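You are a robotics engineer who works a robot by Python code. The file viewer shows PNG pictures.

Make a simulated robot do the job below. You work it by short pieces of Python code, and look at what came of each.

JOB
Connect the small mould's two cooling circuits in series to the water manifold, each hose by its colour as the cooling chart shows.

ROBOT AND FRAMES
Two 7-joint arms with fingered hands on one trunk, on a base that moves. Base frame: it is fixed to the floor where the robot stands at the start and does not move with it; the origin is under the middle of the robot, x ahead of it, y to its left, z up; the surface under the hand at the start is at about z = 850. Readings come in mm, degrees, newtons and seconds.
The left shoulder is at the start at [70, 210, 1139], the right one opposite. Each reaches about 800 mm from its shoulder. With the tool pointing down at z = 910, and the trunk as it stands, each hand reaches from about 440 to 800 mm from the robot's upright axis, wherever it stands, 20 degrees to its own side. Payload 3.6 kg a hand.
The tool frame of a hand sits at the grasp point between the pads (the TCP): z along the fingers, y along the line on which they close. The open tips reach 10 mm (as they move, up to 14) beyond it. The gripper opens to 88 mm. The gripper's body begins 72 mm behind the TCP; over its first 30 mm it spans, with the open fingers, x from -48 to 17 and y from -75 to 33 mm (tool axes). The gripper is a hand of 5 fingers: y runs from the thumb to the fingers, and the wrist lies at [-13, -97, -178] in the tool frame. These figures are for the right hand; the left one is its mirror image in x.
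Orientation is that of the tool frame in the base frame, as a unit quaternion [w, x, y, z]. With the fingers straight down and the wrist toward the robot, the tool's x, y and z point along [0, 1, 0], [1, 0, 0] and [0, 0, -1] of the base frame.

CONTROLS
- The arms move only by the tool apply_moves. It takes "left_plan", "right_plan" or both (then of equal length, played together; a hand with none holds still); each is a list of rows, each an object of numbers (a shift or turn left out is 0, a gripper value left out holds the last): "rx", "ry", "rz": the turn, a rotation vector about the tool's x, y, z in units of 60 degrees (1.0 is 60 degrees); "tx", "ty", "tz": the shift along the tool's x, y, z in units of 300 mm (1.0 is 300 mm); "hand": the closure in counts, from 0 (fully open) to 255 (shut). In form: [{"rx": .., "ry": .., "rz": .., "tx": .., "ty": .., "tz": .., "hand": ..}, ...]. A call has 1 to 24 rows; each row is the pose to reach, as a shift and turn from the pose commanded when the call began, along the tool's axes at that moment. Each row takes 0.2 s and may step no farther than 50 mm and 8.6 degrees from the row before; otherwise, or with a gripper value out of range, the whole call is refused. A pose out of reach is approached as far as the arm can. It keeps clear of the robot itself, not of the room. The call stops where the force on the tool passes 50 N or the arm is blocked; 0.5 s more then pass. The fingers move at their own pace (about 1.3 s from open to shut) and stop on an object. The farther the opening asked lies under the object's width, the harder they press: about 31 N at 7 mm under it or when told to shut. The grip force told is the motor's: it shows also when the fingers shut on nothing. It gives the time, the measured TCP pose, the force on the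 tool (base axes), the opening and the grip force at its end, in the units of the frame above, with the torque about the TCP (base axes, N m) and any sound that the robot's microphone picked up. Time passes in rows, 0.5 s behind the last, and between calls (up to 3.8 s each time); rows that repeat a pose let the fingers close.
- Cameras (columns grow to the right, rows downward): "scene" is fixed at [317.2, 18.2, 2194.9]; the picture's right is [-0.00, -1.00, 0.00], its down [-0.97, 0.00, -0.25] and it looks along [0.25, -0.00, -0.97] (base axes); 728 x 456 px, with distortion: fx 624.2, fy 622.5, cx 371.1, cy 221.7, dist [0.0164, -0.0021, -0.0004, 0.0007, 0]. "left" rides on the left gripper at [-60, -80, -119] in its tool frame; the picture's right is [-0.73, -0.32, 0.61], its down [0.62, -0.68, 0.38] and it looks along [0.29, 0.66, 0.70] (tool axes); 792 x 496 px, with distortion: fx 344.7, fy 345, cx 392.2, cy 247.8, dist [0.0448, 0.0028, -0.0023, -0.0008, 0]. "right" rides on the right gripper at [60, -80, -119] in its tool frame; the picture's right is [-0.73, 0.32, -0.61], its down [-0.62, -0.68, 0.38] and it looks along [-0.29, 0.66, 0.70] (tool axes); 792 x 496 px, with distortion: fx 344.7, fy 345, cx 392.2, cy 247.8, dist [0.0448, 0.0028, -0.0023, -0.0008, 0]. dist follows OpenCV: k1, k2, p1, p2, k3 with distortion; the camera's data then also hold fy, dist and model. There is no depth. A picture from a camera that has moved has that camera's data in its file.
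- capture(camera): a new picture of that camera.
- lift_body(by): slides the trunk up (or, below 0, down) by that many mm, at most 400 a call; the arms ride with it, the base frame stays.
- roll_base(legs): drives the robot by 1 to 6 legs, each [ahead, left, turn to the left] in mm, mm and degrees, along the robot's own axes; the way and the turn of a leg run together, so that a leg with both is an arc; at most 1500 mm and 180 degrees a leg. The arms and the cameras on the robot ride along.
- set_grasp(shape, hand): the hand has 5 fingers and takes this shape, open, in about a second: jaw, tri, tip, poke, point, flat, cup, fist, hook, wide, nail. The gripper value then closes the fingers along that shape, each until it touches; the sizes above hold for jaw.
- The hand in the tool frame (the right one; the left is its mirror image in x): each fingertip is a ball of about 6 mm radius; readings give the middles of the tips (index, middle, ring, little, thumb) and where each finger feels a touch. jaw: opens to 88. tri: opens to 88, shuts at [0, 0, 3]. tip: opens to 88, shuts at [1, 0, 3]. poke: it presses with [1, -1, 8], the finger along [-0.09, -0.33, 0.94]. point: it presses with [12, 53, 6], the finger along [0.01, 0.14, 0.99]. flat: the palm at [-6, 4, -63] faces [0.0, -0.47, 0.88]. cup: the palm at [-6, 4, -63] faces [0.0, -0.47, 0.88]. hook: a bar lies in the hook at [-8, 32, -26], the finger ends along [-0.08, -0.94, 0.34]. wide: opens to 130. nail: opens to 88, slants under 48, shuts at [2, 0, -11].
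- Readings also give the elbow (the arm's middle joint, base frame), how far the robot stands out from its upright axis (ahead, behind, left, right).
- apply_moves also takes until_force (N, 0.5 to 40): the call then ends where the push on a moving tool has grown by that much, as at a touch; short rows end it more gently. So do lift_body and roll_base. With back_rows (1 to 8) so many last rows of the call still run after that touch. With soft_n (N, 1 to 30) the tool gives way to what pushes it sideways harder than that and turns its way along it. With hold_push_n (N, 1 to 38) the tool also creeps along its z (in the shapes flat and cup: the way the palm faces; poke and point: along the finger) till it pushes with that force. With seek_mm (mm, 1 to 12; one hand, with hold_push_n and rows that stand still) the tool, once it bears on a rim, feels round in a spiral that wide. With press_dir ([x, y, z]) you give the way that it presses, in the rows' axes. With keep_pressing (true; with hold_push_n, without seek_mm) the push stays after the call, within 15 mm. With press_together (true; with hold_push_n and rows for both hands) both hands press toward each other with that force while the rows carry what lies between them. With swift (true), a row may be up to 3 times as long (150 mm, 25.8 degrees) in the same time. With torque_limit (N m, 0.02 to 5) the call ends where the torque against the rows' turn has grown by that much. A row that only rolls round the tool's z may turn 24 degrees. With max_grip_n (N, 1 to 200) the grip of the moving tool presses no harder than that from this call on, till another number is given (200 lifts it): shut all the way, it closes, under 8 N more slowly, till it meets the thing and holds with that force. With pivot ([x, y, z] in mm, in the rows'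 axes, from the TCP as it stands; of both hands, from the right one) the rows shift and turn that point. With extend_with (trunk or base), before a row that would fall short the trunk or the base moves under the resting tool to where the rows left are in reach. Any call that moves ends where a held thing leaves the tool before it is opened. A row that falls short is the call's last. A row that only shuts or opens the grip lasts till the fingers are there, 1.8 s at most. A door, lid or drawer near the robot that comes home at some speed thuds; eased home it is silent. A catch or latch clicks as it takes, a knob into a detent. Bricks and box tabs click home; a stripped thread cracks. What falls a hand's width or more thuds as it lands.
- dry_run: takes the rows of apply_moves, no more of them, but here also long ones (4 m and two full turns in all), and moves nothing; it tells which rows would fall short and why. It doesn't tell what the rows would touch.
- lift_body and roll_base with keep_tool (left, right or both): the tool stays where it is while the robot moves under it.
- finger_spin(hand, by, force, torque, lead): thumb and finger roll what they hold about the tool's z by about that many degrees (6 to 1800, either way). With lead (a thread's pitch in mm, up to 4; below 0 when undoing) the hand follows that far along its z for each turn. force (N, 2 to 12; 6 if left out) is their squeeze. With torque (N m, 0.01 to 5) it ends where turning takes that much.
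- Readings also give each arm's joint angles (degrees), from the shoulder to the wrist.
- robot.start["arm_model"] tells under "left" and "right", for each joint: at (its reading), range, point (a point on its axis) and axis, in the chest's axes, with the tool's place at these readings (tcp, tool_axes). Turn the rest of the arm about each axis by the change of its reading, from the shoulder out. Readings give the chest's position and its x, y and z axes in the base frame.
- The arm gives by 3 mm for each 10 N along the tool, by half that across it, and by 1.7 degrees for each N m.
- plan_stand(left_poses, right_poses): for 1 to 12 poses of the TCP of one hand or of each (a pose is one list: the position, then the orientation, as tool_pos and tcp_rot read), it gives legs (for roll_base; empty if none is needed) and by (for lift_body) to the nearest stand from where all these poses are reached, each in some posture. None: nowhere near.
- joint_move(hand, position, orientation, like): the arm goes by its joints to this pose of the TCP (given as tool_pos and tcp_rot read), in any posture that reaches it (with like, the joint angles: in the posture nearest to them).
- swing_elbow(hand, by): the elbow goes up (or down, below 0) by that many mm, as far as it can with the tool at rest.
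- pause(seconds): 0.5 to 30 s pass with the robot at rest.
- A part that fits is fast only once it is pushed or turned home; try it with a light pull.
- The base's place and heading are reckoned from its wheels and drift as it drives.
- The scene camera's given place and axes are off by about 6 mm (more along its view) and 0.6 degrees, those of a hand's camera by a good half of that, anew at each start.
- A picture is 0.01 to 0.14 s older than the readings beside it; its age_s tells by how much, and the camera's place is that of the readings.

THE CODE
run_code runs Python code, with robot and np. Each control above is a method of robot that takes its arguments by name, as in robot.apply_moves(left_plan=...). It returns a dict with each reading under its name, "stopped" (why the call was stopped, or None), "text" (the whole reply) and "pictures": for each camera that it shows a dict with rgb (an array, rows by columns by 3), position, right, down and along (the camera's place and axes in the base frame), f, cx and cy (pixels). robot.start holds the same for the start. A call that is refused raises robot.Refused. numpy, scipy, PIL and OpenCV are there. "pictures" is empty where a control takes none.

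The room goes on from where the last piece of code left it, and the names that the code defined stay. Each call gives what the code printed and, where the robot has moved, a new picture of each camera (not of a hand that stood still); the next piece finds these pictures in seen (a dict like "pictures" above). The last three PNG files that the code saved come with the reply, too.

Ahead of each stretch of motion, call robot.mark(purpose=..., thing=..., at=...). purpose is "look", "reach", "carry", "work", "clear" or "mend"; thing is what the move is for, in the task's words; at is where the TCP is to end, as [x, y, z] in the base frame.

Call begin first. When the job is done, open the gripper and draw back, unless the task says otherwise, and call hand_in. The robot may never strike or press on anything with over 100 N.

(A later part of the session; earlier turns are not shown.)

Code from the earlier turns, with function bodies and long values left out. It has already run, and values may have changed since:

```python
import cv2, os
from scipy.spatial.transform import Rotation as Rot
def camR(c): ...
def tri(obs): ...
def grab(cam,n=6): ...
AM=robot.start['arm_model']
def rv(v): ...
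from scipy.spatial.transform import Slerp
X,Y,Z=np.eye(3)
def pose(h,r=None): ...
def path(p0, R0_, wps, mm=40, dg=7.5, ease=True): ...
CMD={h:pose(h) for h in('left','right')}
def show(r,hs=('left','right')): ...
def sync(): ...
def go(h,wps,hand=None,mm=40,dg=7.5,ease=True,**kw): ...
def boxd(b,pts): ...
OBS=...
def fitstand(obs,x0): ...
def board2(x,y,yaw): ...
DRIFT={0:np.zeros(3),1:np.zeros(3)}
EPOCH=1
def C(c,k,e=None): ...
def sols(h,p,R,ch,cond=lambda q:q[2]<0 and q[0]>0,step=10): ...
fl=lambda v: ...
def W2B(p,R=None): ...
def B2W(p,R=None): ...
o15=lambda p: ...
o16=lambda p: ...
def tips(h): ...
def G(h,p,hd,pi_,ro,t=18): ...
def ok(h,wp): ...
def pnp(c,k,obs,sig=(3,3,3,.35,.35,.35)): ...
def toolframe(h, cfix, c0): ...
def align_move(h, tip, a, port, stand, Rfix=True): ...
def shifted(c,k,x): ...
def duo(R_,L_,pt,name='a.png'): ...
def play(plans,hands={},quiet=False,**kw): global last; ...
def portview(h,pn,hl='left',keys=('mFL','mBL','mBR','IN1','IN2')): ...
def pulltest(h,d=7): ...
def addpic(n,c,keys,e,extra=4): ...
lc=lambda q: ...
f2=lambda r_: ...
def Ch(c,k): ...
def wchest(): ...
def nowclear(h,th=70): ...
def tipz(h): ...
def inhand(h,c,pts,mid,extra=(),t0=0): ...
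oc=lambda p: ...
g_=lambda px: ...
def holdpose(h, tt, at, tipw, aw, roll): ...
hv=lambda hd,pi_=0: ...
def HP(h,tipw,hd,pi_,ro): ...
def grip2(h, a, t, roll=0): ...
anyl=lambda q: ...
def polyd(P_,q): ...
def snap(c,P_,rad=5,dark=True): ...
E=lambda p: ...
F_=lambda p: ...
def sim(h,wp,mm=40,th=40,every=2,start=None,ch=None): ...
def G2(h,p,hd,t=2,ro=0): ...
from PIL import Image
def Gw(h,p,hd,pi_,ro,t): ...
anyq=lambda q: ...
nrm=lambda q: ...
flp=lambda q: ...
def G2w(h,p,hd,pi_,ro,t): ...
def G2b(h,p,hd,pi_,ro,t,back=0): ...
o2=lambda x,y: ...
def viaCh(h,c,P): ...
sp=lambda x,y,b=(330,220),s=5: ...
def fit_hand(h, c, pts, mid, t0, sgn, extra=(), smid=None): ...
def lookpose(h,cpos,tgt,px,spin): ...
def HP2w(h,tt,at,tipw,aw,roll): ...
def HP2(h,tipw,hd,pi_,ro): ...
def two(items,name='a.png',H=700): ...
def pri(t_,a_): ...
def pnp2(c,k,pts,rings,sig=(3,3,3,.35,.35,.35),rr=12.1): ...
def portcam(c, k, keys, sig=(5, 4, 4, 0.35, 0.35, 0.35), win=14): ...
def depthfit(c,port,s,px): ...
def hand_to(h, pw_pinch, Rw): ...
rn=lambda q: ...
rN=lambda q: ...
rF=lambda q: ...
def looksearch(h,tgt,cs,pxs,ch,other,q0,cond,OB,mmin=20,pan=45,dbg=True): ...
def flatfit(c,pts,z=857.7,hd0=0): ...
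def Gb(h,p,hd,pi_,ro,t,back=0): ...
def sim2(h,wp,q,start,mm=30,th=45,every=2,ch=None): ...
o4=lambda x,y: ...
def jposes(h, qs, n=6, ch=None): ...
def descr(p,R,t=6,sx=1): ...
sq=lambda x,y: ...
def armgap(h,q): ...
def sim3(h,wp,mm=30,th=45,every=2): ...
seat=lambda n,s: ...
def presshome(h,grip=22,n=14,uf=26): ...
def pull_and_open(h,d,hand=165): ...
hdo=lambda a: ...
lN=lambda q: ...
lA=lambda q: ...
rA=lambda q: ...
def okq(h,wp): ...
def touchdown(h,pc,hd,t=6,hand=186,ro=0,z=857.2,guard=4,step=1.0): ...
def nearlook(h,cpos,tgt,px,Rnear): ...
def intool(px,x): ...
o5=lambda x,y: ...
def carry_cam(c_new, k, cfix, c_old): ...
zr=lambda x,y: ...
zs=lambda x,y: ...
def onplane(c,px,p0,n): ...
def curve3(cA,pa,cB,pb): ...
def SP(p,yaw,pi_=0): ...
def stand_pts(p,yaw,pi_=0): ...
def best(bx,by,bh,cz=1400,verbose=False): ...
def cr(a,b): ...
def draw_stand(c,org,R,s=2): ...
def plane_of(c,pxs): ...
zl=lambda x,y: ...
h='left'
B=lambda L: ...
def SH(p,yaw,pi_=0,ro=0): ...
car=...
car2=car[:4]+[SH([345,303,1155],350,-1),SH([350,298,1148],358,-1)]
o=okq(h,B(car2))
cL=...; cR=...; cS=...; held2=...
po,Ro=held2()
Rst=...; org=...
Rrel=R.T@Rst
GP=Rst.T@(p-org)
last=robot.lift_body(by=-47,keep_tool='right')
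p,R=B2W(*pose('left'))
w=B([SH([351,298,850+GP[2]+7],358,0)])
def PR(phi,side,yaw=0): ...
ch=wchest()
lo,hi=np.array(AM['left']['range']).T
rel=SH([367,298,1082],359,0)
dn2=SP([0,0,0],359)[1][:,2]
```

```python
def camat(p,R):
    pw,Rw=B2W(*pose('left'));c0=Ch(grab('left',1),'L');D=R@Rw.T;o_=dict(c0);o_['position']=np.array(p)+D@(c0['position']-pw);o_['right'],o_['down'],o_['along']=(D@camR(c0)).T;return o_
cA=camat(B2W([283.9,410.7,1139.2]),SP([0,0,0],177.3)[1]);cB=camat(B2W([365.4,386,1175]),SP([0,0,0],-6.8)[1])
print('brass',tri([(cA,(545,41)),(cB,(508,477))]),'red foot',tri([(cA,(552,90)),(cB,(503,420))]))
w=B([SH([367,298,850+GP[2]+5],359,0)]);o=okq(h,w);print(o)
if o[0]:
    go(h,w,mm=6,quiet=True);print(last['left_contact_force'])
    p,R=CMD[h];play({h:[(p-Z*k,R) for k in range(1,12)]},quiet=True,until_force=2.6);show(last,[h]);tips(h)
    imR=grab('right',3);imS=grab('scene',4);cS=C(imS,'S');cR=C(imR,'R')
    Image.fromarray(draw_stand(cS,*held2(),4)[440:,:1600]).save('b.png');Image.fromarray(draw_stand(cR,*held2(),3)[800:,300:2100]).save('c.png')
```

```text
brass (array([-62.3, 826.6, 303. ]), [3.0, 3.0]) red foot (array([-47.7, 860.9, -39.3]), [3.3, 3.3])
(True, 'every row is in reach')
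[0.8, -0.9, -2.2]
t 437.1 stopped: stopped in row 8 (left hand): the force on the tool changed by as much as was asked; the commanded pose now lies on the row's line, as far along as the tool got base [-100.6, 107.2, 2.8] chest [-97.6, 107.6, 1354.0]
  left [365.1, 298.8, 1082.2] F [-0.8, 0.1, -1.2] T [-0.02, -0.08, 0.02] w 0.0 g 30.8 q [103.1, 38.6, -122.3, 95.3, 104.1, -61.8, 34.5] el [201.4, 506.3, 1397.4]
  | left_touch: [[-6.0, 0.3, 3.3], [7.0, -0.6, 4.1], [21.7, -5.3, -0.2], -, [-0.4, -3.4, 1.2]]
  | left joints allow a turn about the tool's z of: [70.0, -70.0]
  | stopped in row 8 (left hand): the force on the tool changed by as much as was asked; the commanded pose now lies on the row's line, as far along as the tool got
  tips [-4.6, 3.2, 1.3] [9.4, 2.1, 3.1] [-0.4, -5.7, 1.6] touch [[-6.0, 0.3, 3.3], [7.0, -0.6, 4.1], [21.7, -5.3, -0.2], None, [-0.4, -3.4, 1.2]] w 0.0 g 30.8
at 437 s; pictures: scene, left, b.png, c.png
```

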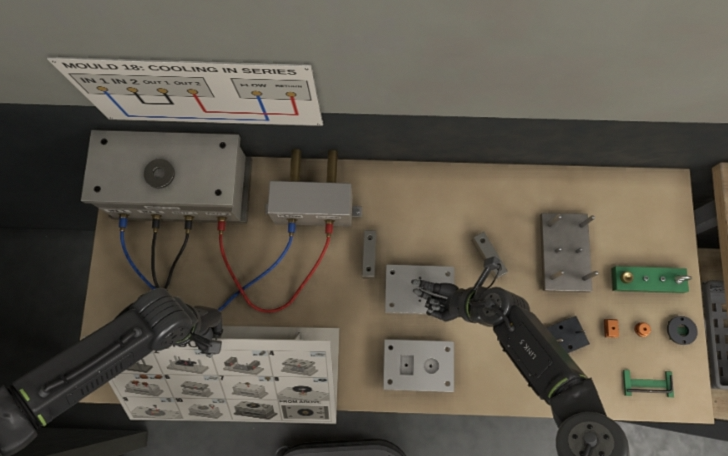

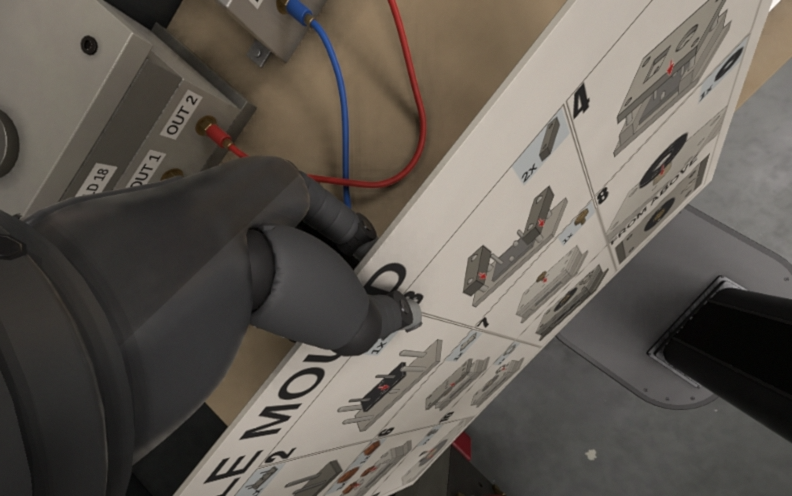

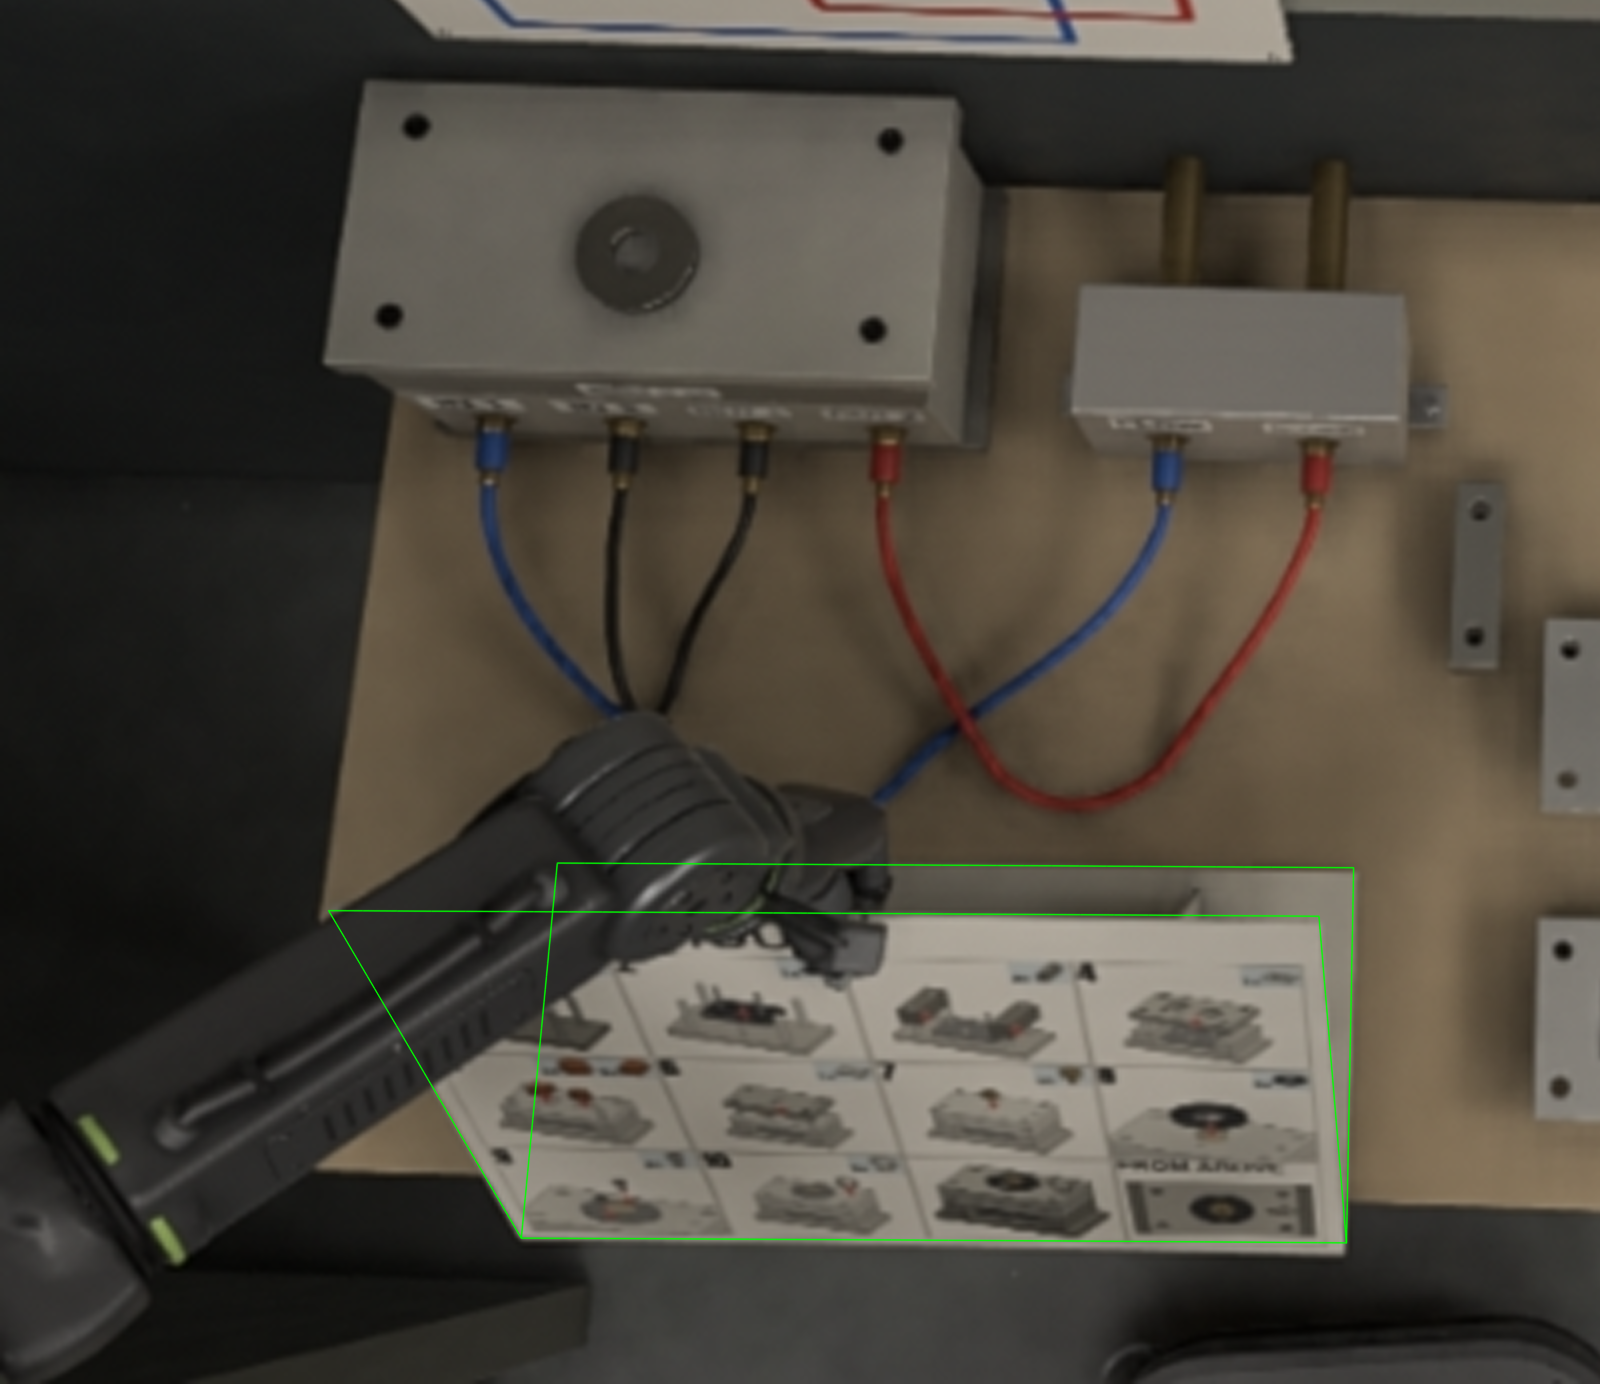

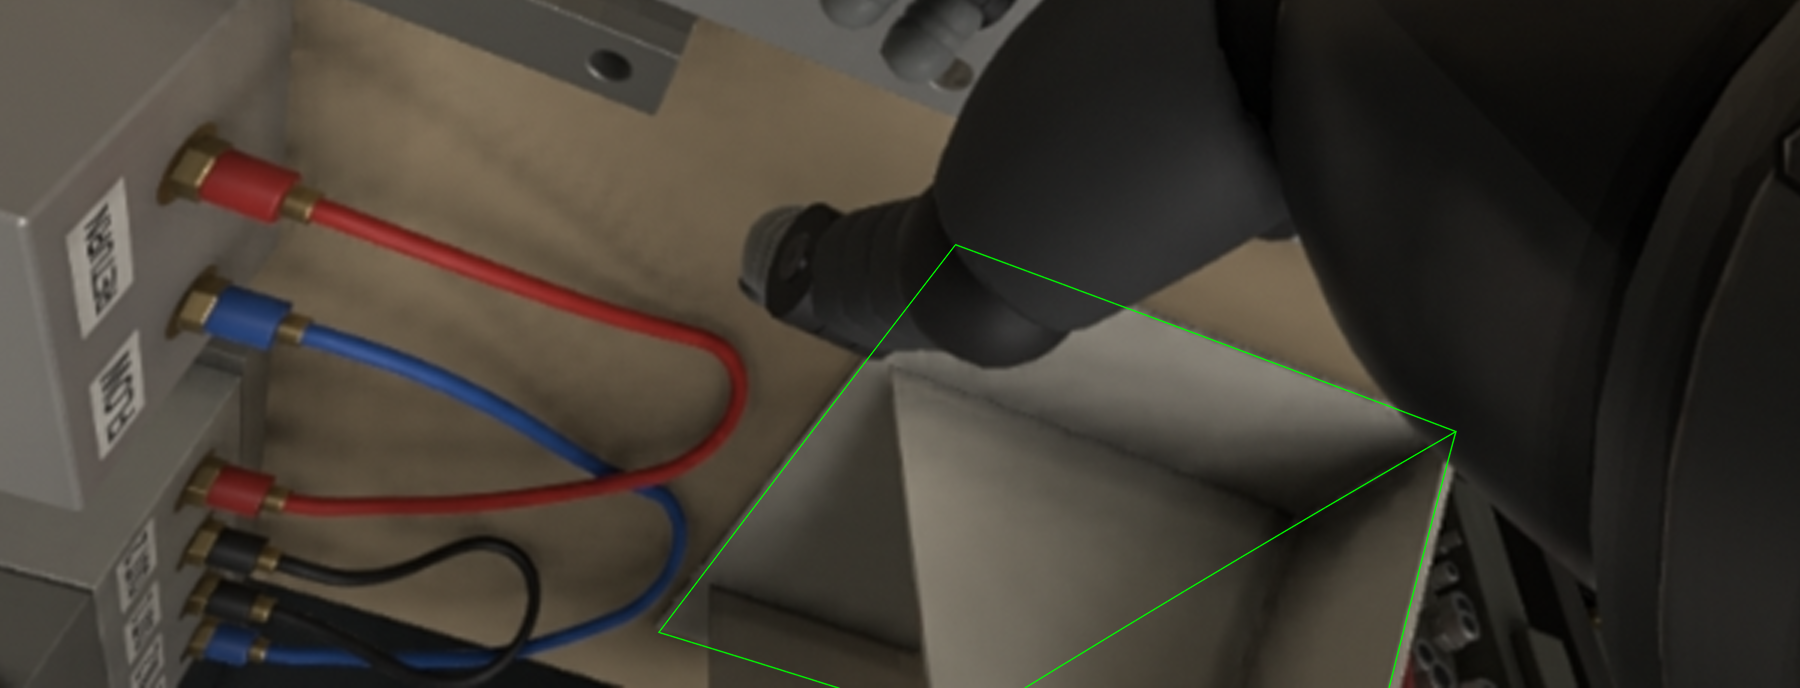

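```python
p,R=B2W(*CMD[h]);dn2=SP([0,0,0],359)[1][:,2];Rp=PR(45,-1,-4)
SL=lambda t:Slerp([0,1],Rot.from_matrix([R,Rp]))(t).as_matrix()
wp=[(p-dn2*48,R),(np.array([385,298,1158.]),SL(.03)),(np.array([315,298,1152.]),SL(.25)),(np.array([255,298,1050.]),SL(.7)),(np.array([234,298,935.]),SL(.97)),(np.array([236,298,897.]),Rp)]
o=okq(h,B(wp+[(np.array([425,298,897.]),Rp)]));print(o)
OBS['board']=board2(232,300,-1)
if o[0]:
    robot.mark(purpose='clear',thing='card stand',at=fl(W2B(wp[1][0])))
    play({h:[CMD[h]]*2},{h:140},quiet=True);tips(h);print(last['left_contact_force'])
    sim3(h,B(wp),mm=35,th=70,every=2)
    imR=grab('right',3);imS=grab('scene',4);cS=C(imS,'S');cR=C(imR,'R')
    Image.fromarray(draw_stand(cS,np.array([232,300,850.]),rv(Z*-1),4)[440:,:1600]).save('b.png')
```

```text
(True, 'every row is in reach')
  tips [-5.5, 26.3, 2.8] [8.7, 25.8, 3.1] [0.1, -26.6, 3.0] touch None w 38.9 g 0.0
[-0.5, -0.3, -0.2]
[ 373.  299. 1097.] [ 104.   38. -121.   93.  106.  -64.   33.] 0 {'board': (14, 'hand')} (305, 'upper', 'upper')
[ 383.  299. 1158.] [ 110.   39. -118.   93.  109.  -70.   29.] 0 {'board': (55, 'hand')} (305, 'upper', 'upper')
[ 341.  299. 1154.] [ 114.   47. -119.  112.   97.  -63.   31.] 0 {'board': (41, 'hand')} (305, 'upper', 'upper')
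[ 307.  299. 1142.] [ 115.   53. -121.  126.   84.  -58.   31.] 0 {'board': (43, 'hand')} (305, 'upper', 'upper')
[ 290.  299. 1113.] [ 111.   58. -125.  135.   66.  -53.   30.] 0 {'board': (43, 'hand')} (305, 'upper', 'upper')
[ 272.  299. 1083.] [ 105.   63. -128.  141.   45.  -48.   28.] 0 {'board': (54, 'hand')} (305, 'upper', 'upper')
[ 255.  299. 1053.] [  96.   69. -131.  143.   23.  -41.   24.] 0 {'board': (65, 'hand')} (305, 'upper', 'upper')
[ 244.  299. 1001.] [  80.   70. -130.  137.   -6.  -31.   26.] 0 {'board': (58, 'hand')} (305, 'upper', 'upper')
[234. 299. 945.] [  59.   70. -121.  126.  -42.  -22.   39.] 0 {'board': (48, 'hand')} (305, 'upper', 'upper')
[234. 299. 897.] [  47.   65. -113.  115.  -69.  -19.   58.] 0 {'board': (27, 'hand')} (305, 'upper', 'upper')
at 439 s; pictures: scene, left, b.png
```

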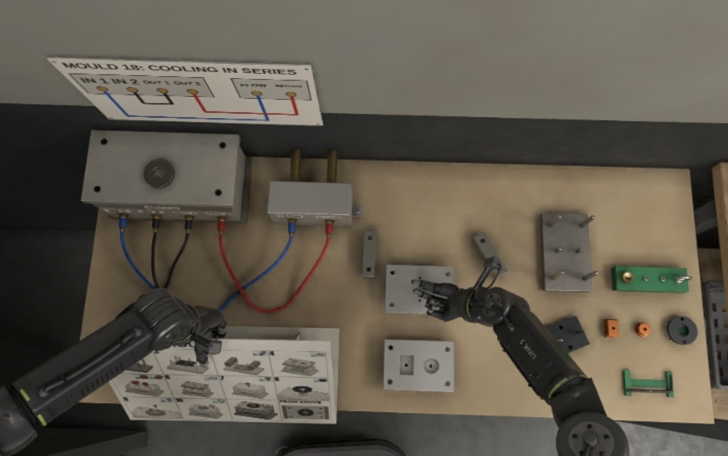

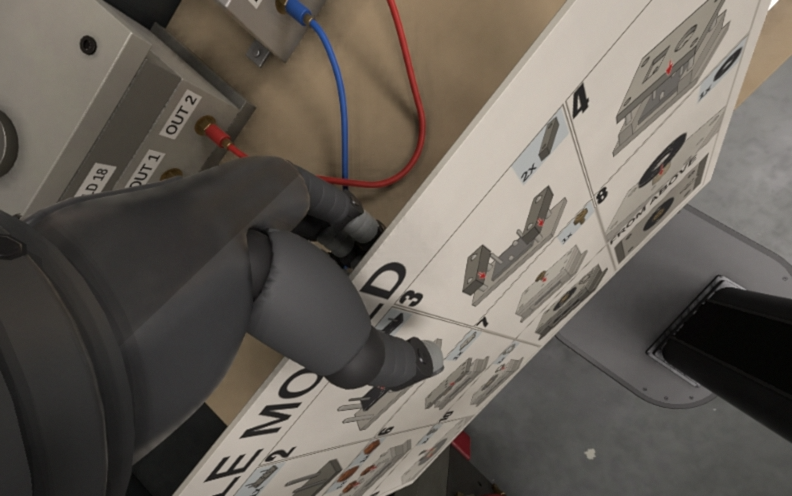

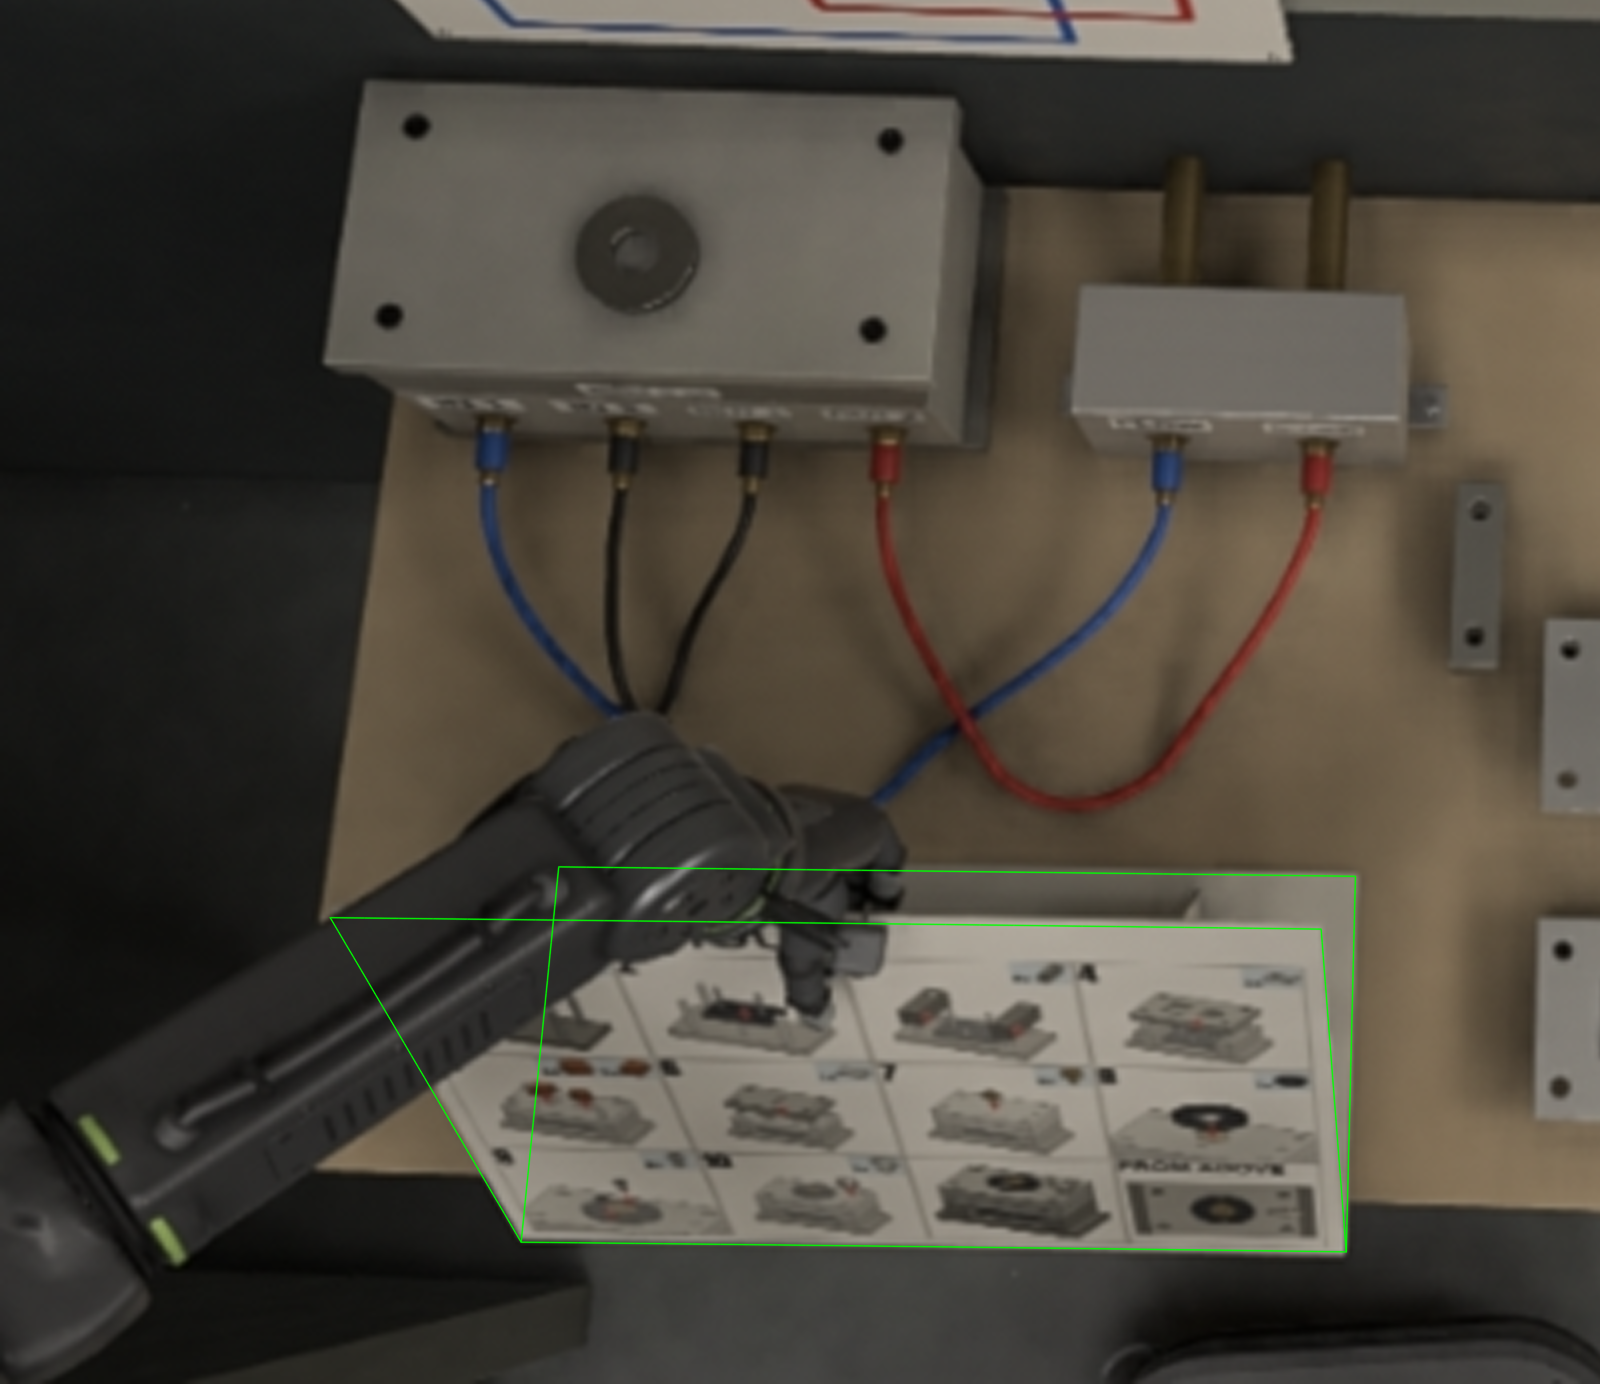

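```python
wp=[(p-dn2*48,R),(np.array([385,298,1158.]),SL(.03)),(np.array([322,298,1152.]),SL(.22)),(np.array([278,298,1050.]),SL(.6)),(np.array([240,298,940.]),SL(.95)),(np.array([236,298,897.]),Rp)]
rows=path(*CMD[h],B(wp),mm=26,dg=6.5);n=len(rows)
hands=[140 if r[0][2]>1085 or i<n/2 else int(np.interp(r[0][2],[950,1085],[0,140])) for i,r in enumerate(rows)]
bd=OBS['board'];gap=[]
for (pp,RR),hd_ in zip(rows,hands):
    w_=6+44*(255-hd_)/255;T=np.array([[-5,w_,2],[9,w_,3],[23,w_,0],[36,w_,-16],[0,-w_,1],[9,w_+25,-20],[36,w_+20,-30]],float);pw,Rw=B2W(pp,RR);gap.append(round(boxd(bd,pw+T@Rw.T).min()-6))
print(n,gap,hands);o=okq(h,B(wp));print(o)
if o[0] and min(gap[3:])>10:
    robot.mark(purpose='reach',thing='card stand, low on its face',at=fl(W2B(wp[-1][0])))
    play({h:rows},{h:hands},quiet=True);show(last,[h]);print(last['left_fingertips'])
    pw,Rw=B2W(*pose(h));nn=rv(Z*-1)@np.array([np.cos(np.radians(30)),0,-.5]);print([round(((np.array([232,300,851.])-(pw+Rw@np.array(t)))@nn-6)/.866,1) for t in last['left_fingertips']])
```

```text
22 [13, 14, 19, 28, 20, 22, 30, 23, 20, 16, 18, 20, 21, 20, 18, 17, 17, 17, 18, 17, 9, 5] [140, 140, 140, 140, 140, 140, 140, 140, 140, 140, 140, 130, 114, 98, 79, 60, 41, 23, 4, 0, 0, 0]
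(True, 'every row is in reach')
at 439 s; pictures: scene
```

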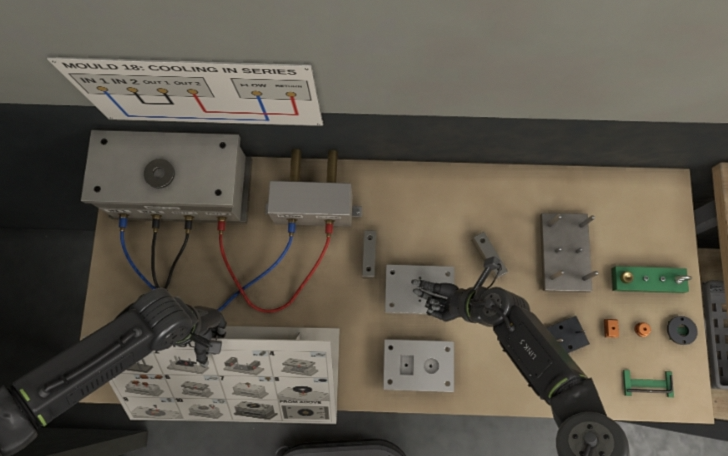

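```python
wp=[(p-dn2*48,R),(np.array([385,298,1160.]),SL(.03)),(np.array([316,298,1154.]),SL(.22)),(np.array([270,298,1050.]),SL(.6)),(np.array([233,298,940.]),SL(.95)),(np.array([229,298,897.]),Rp)]
rows=path(*CMD[h],B(wp),mm=26,dg=6.5);n=len(rows)
hands=[140 if r[0][2]>1085 or i<n/2 else int(np.interp(r[0][2],[950,1085],[0,140])) for i,r in enumerate(rows)]
o=okq(h,B(wp));print(o,n)
if o[0]:
    robot.mark(purpose='reach',thing='card stand, low on its face',at=fl(W2B(wp[-1][0])))
    play({h:rows},{h:hands},quiet=True);show(last,[h]);print(last['left_fingertips'])
    pw,Rw=B2W(*pose(h));nn=rv(Z*-1)@np.array([np.cos(np.radians(30)),0,-.5]);print([round(((np.array([232,300,851.])-(pw+Rw@np.array(t)))@nn-6)/.866,1) for t in last['left_fingertips']])
```

```text
(True, 'every row is in reach') 22
t 443.8 stopped: None base [-100.6, 107.2, 2.8] chest [-100.5, 108.1, 1355.2]
  left [225.4, 297.8, 898.7] F [0.2, -0.3, -0.4] T [0.03, 0.01, -0.03] w 83.1 g 0.0 q [39.9, 66.5, -105.9, 115.9, -66.8, -17.1, 54.0] el [31.0, 599.8, 1237.6]
  | left joints allow a turn about the tool's z of: [130.0, -220.0]
[[-4.4, 50.0, 1.1], [9.2, 50.0, 3.0], [23.1, 49.3, -0.4], [36.1, 47.7, -15.2], [-0.3, -50.4, 0.3]]
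[np.float64(27.9), np.float64(21.6), np.float64(21.2), np.float64(33.6), np.float64(22.1)]
at 444 s; pictures: scene, left
```

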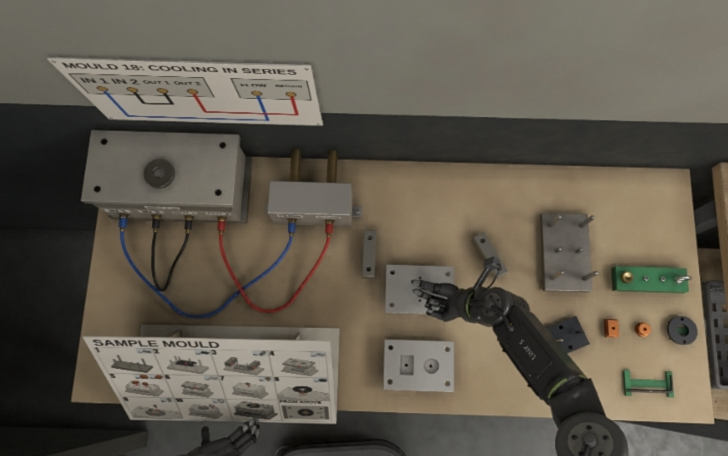

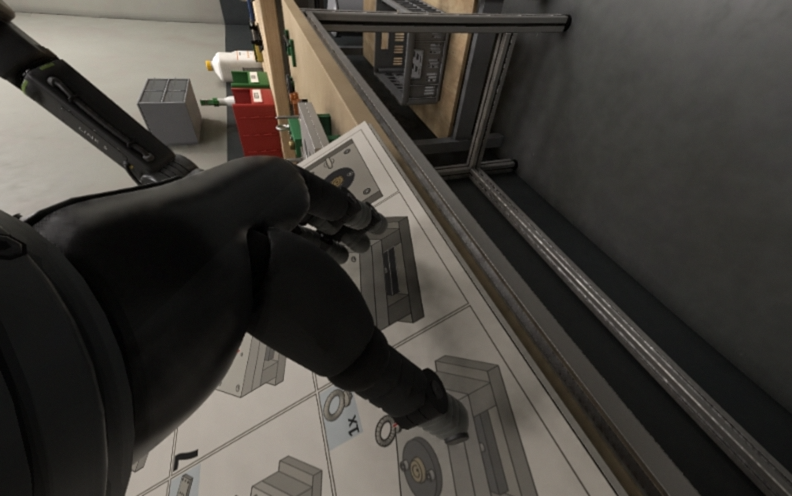

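```python
robot.mark(purpose='work',thing='push the card stand back to its place',at=fl(W2B([410,298,897])))
p,R=CMD[h];ax=rv(Z*-DRIFT[EPOCH][2])@X;PUSH0=p.copy()
play({h:[(p+ax*5*k,R) for k in range(1,17)]},quiet=True,until_force=9);show(last,[h]);tips(h)
imR=grab('right',4);imS=grab('scene',4);cS=C(imS,'S');cR=C(imR,'R')
def views(org,yaw):
    Image.fromarray(draw_stand(cS,np.array(org,float),rv(Z*yaw),4)[640:1700,200:1600]).save('b.png');Image.fromarray(cv2.resize(imR['rgb'][270:,100:560],None,fx=3.5,fy=3.5,interpolation=cv2.INTER_CUBIC)).save('c.png')
d=(pose(h)[0]-PUSH0)@ax;print(d);views([232+d-21,300,850],-1)
```

```text
t 447.6 stopped: None base [-100.6, 107.2, 2.8] chest [-100.5, 107.9, 1355.2]
  left [305.8, 300.0, 896.8] F [-1.8, 0.7, 2.0] T [0.05, -0.03, 0.1] w 79.5 g 0.0 q [44.7, 60.5, -100.0, 105.7, -62.8, -7.7, 56.8] el [65.7, 580.3, 1224.3]
  | left_touch: [-, -, -, -, [4.1, -51.7, 6.6]]
  | left joints allow a turn about the tool's z of: [30.0, -220.0]
  tips [-4.4, 50.0, 1.1] [9.2, 49.9, 2.4] [0.0, -47.2, 1.3] touch [None, None, None, None, [4.1, -51.7, 6.6]] w 79.5 g 0.0
78.88042969405801
at 448 s; pictures: scene, left, b.png, c.png
```

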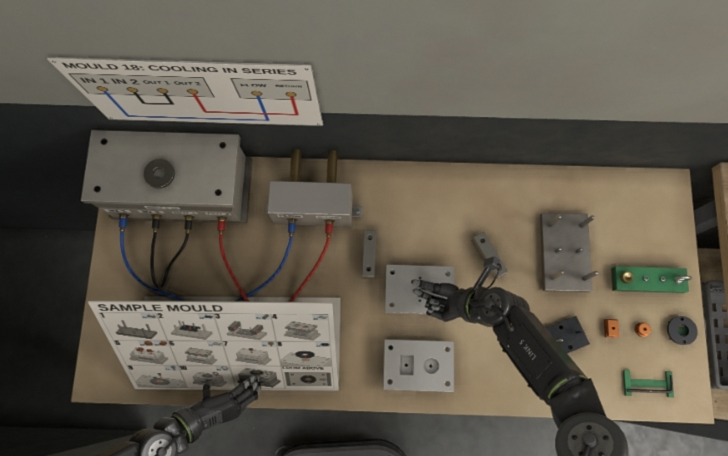

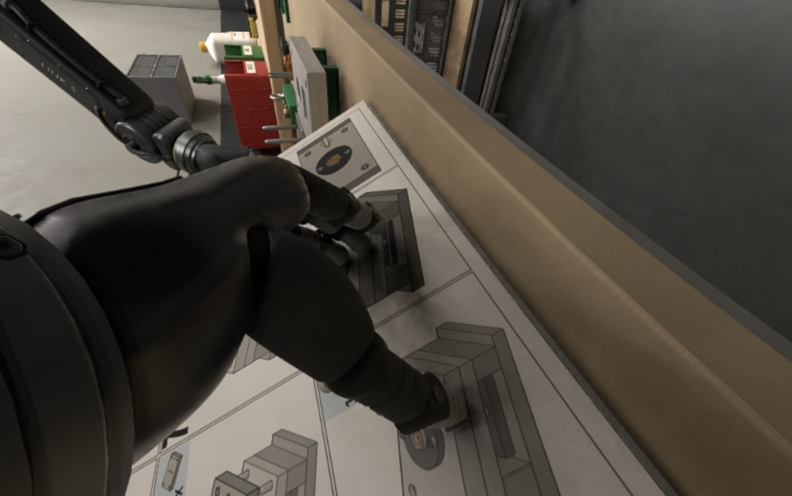

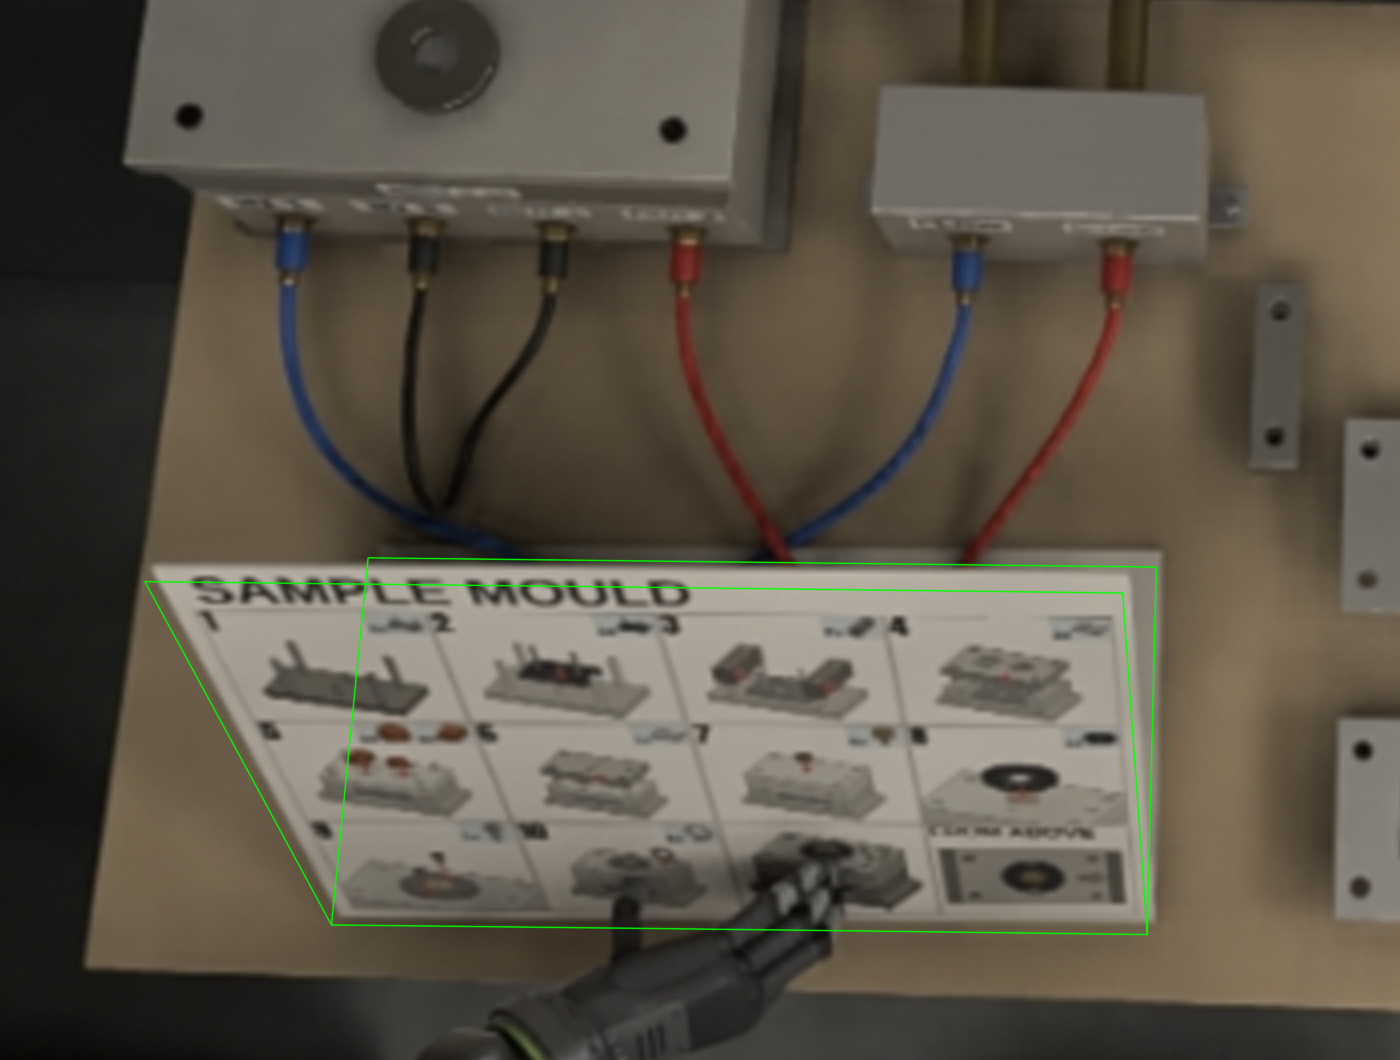

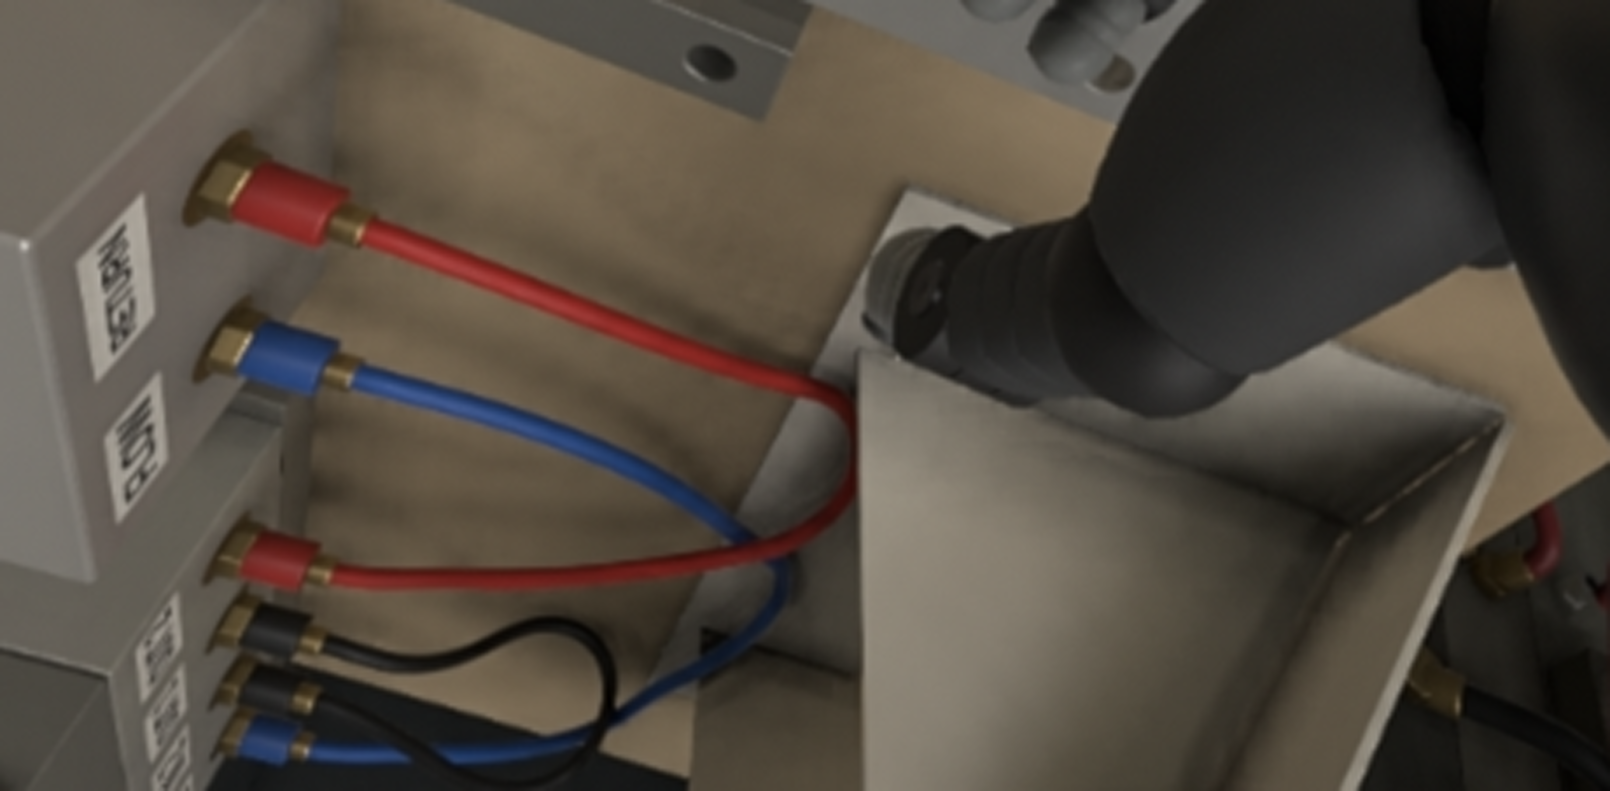

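```python
p,R=CMD[h]
play({h:[(p+ax*5*k,R) for k in list(range(1,10))+[9,9]]},quiet=True,until_force=7);show(last,[h]);tips(h)
imR=grab('right',4);imS=grab('scene',4);cS=C(imS,'S');cR=C(imR,'R')
d=(pose(h)[0]-PUSH0)@ax;print(d);views([232+d-14,298,850],0)
```

```text
t 453.3 stopped: None base [-100.6, 107.2, 2.8] chest [-100.3, 107.9, 1355.2]
  left [350.8, 299.7, 895.3] F [-2.2, 0.3, 2.3] T [0.07, 0.01, 0.06] w 79.6 g 0.1 q [43.3, 56.4, -92.3, 98.2, -63.7, -0.4, 58.8] el [75.6, 569.0, 1214.2]
  | left_mean force: [-1.23, -0.25, 1.4]
  | left_touch: [-, -, -, -, [4.7, -51.2, 6.5]]
  | right_mean force: [0.04, -0.11, 0.12]
  | left joints allow a turn about the tool's z of: [30.0, 0.0]
  tips [-4.4, 50.0, 1.1] [9.2, 49.9, 2.4] [-0.2, -47.2, 2.1] touch [None, None, None, None, [4.7, -51.2, 6.5]] w 79.6 g 0.1
123.87912584606103
at 454 s; pictures: scene, left, b.png, c.png
```

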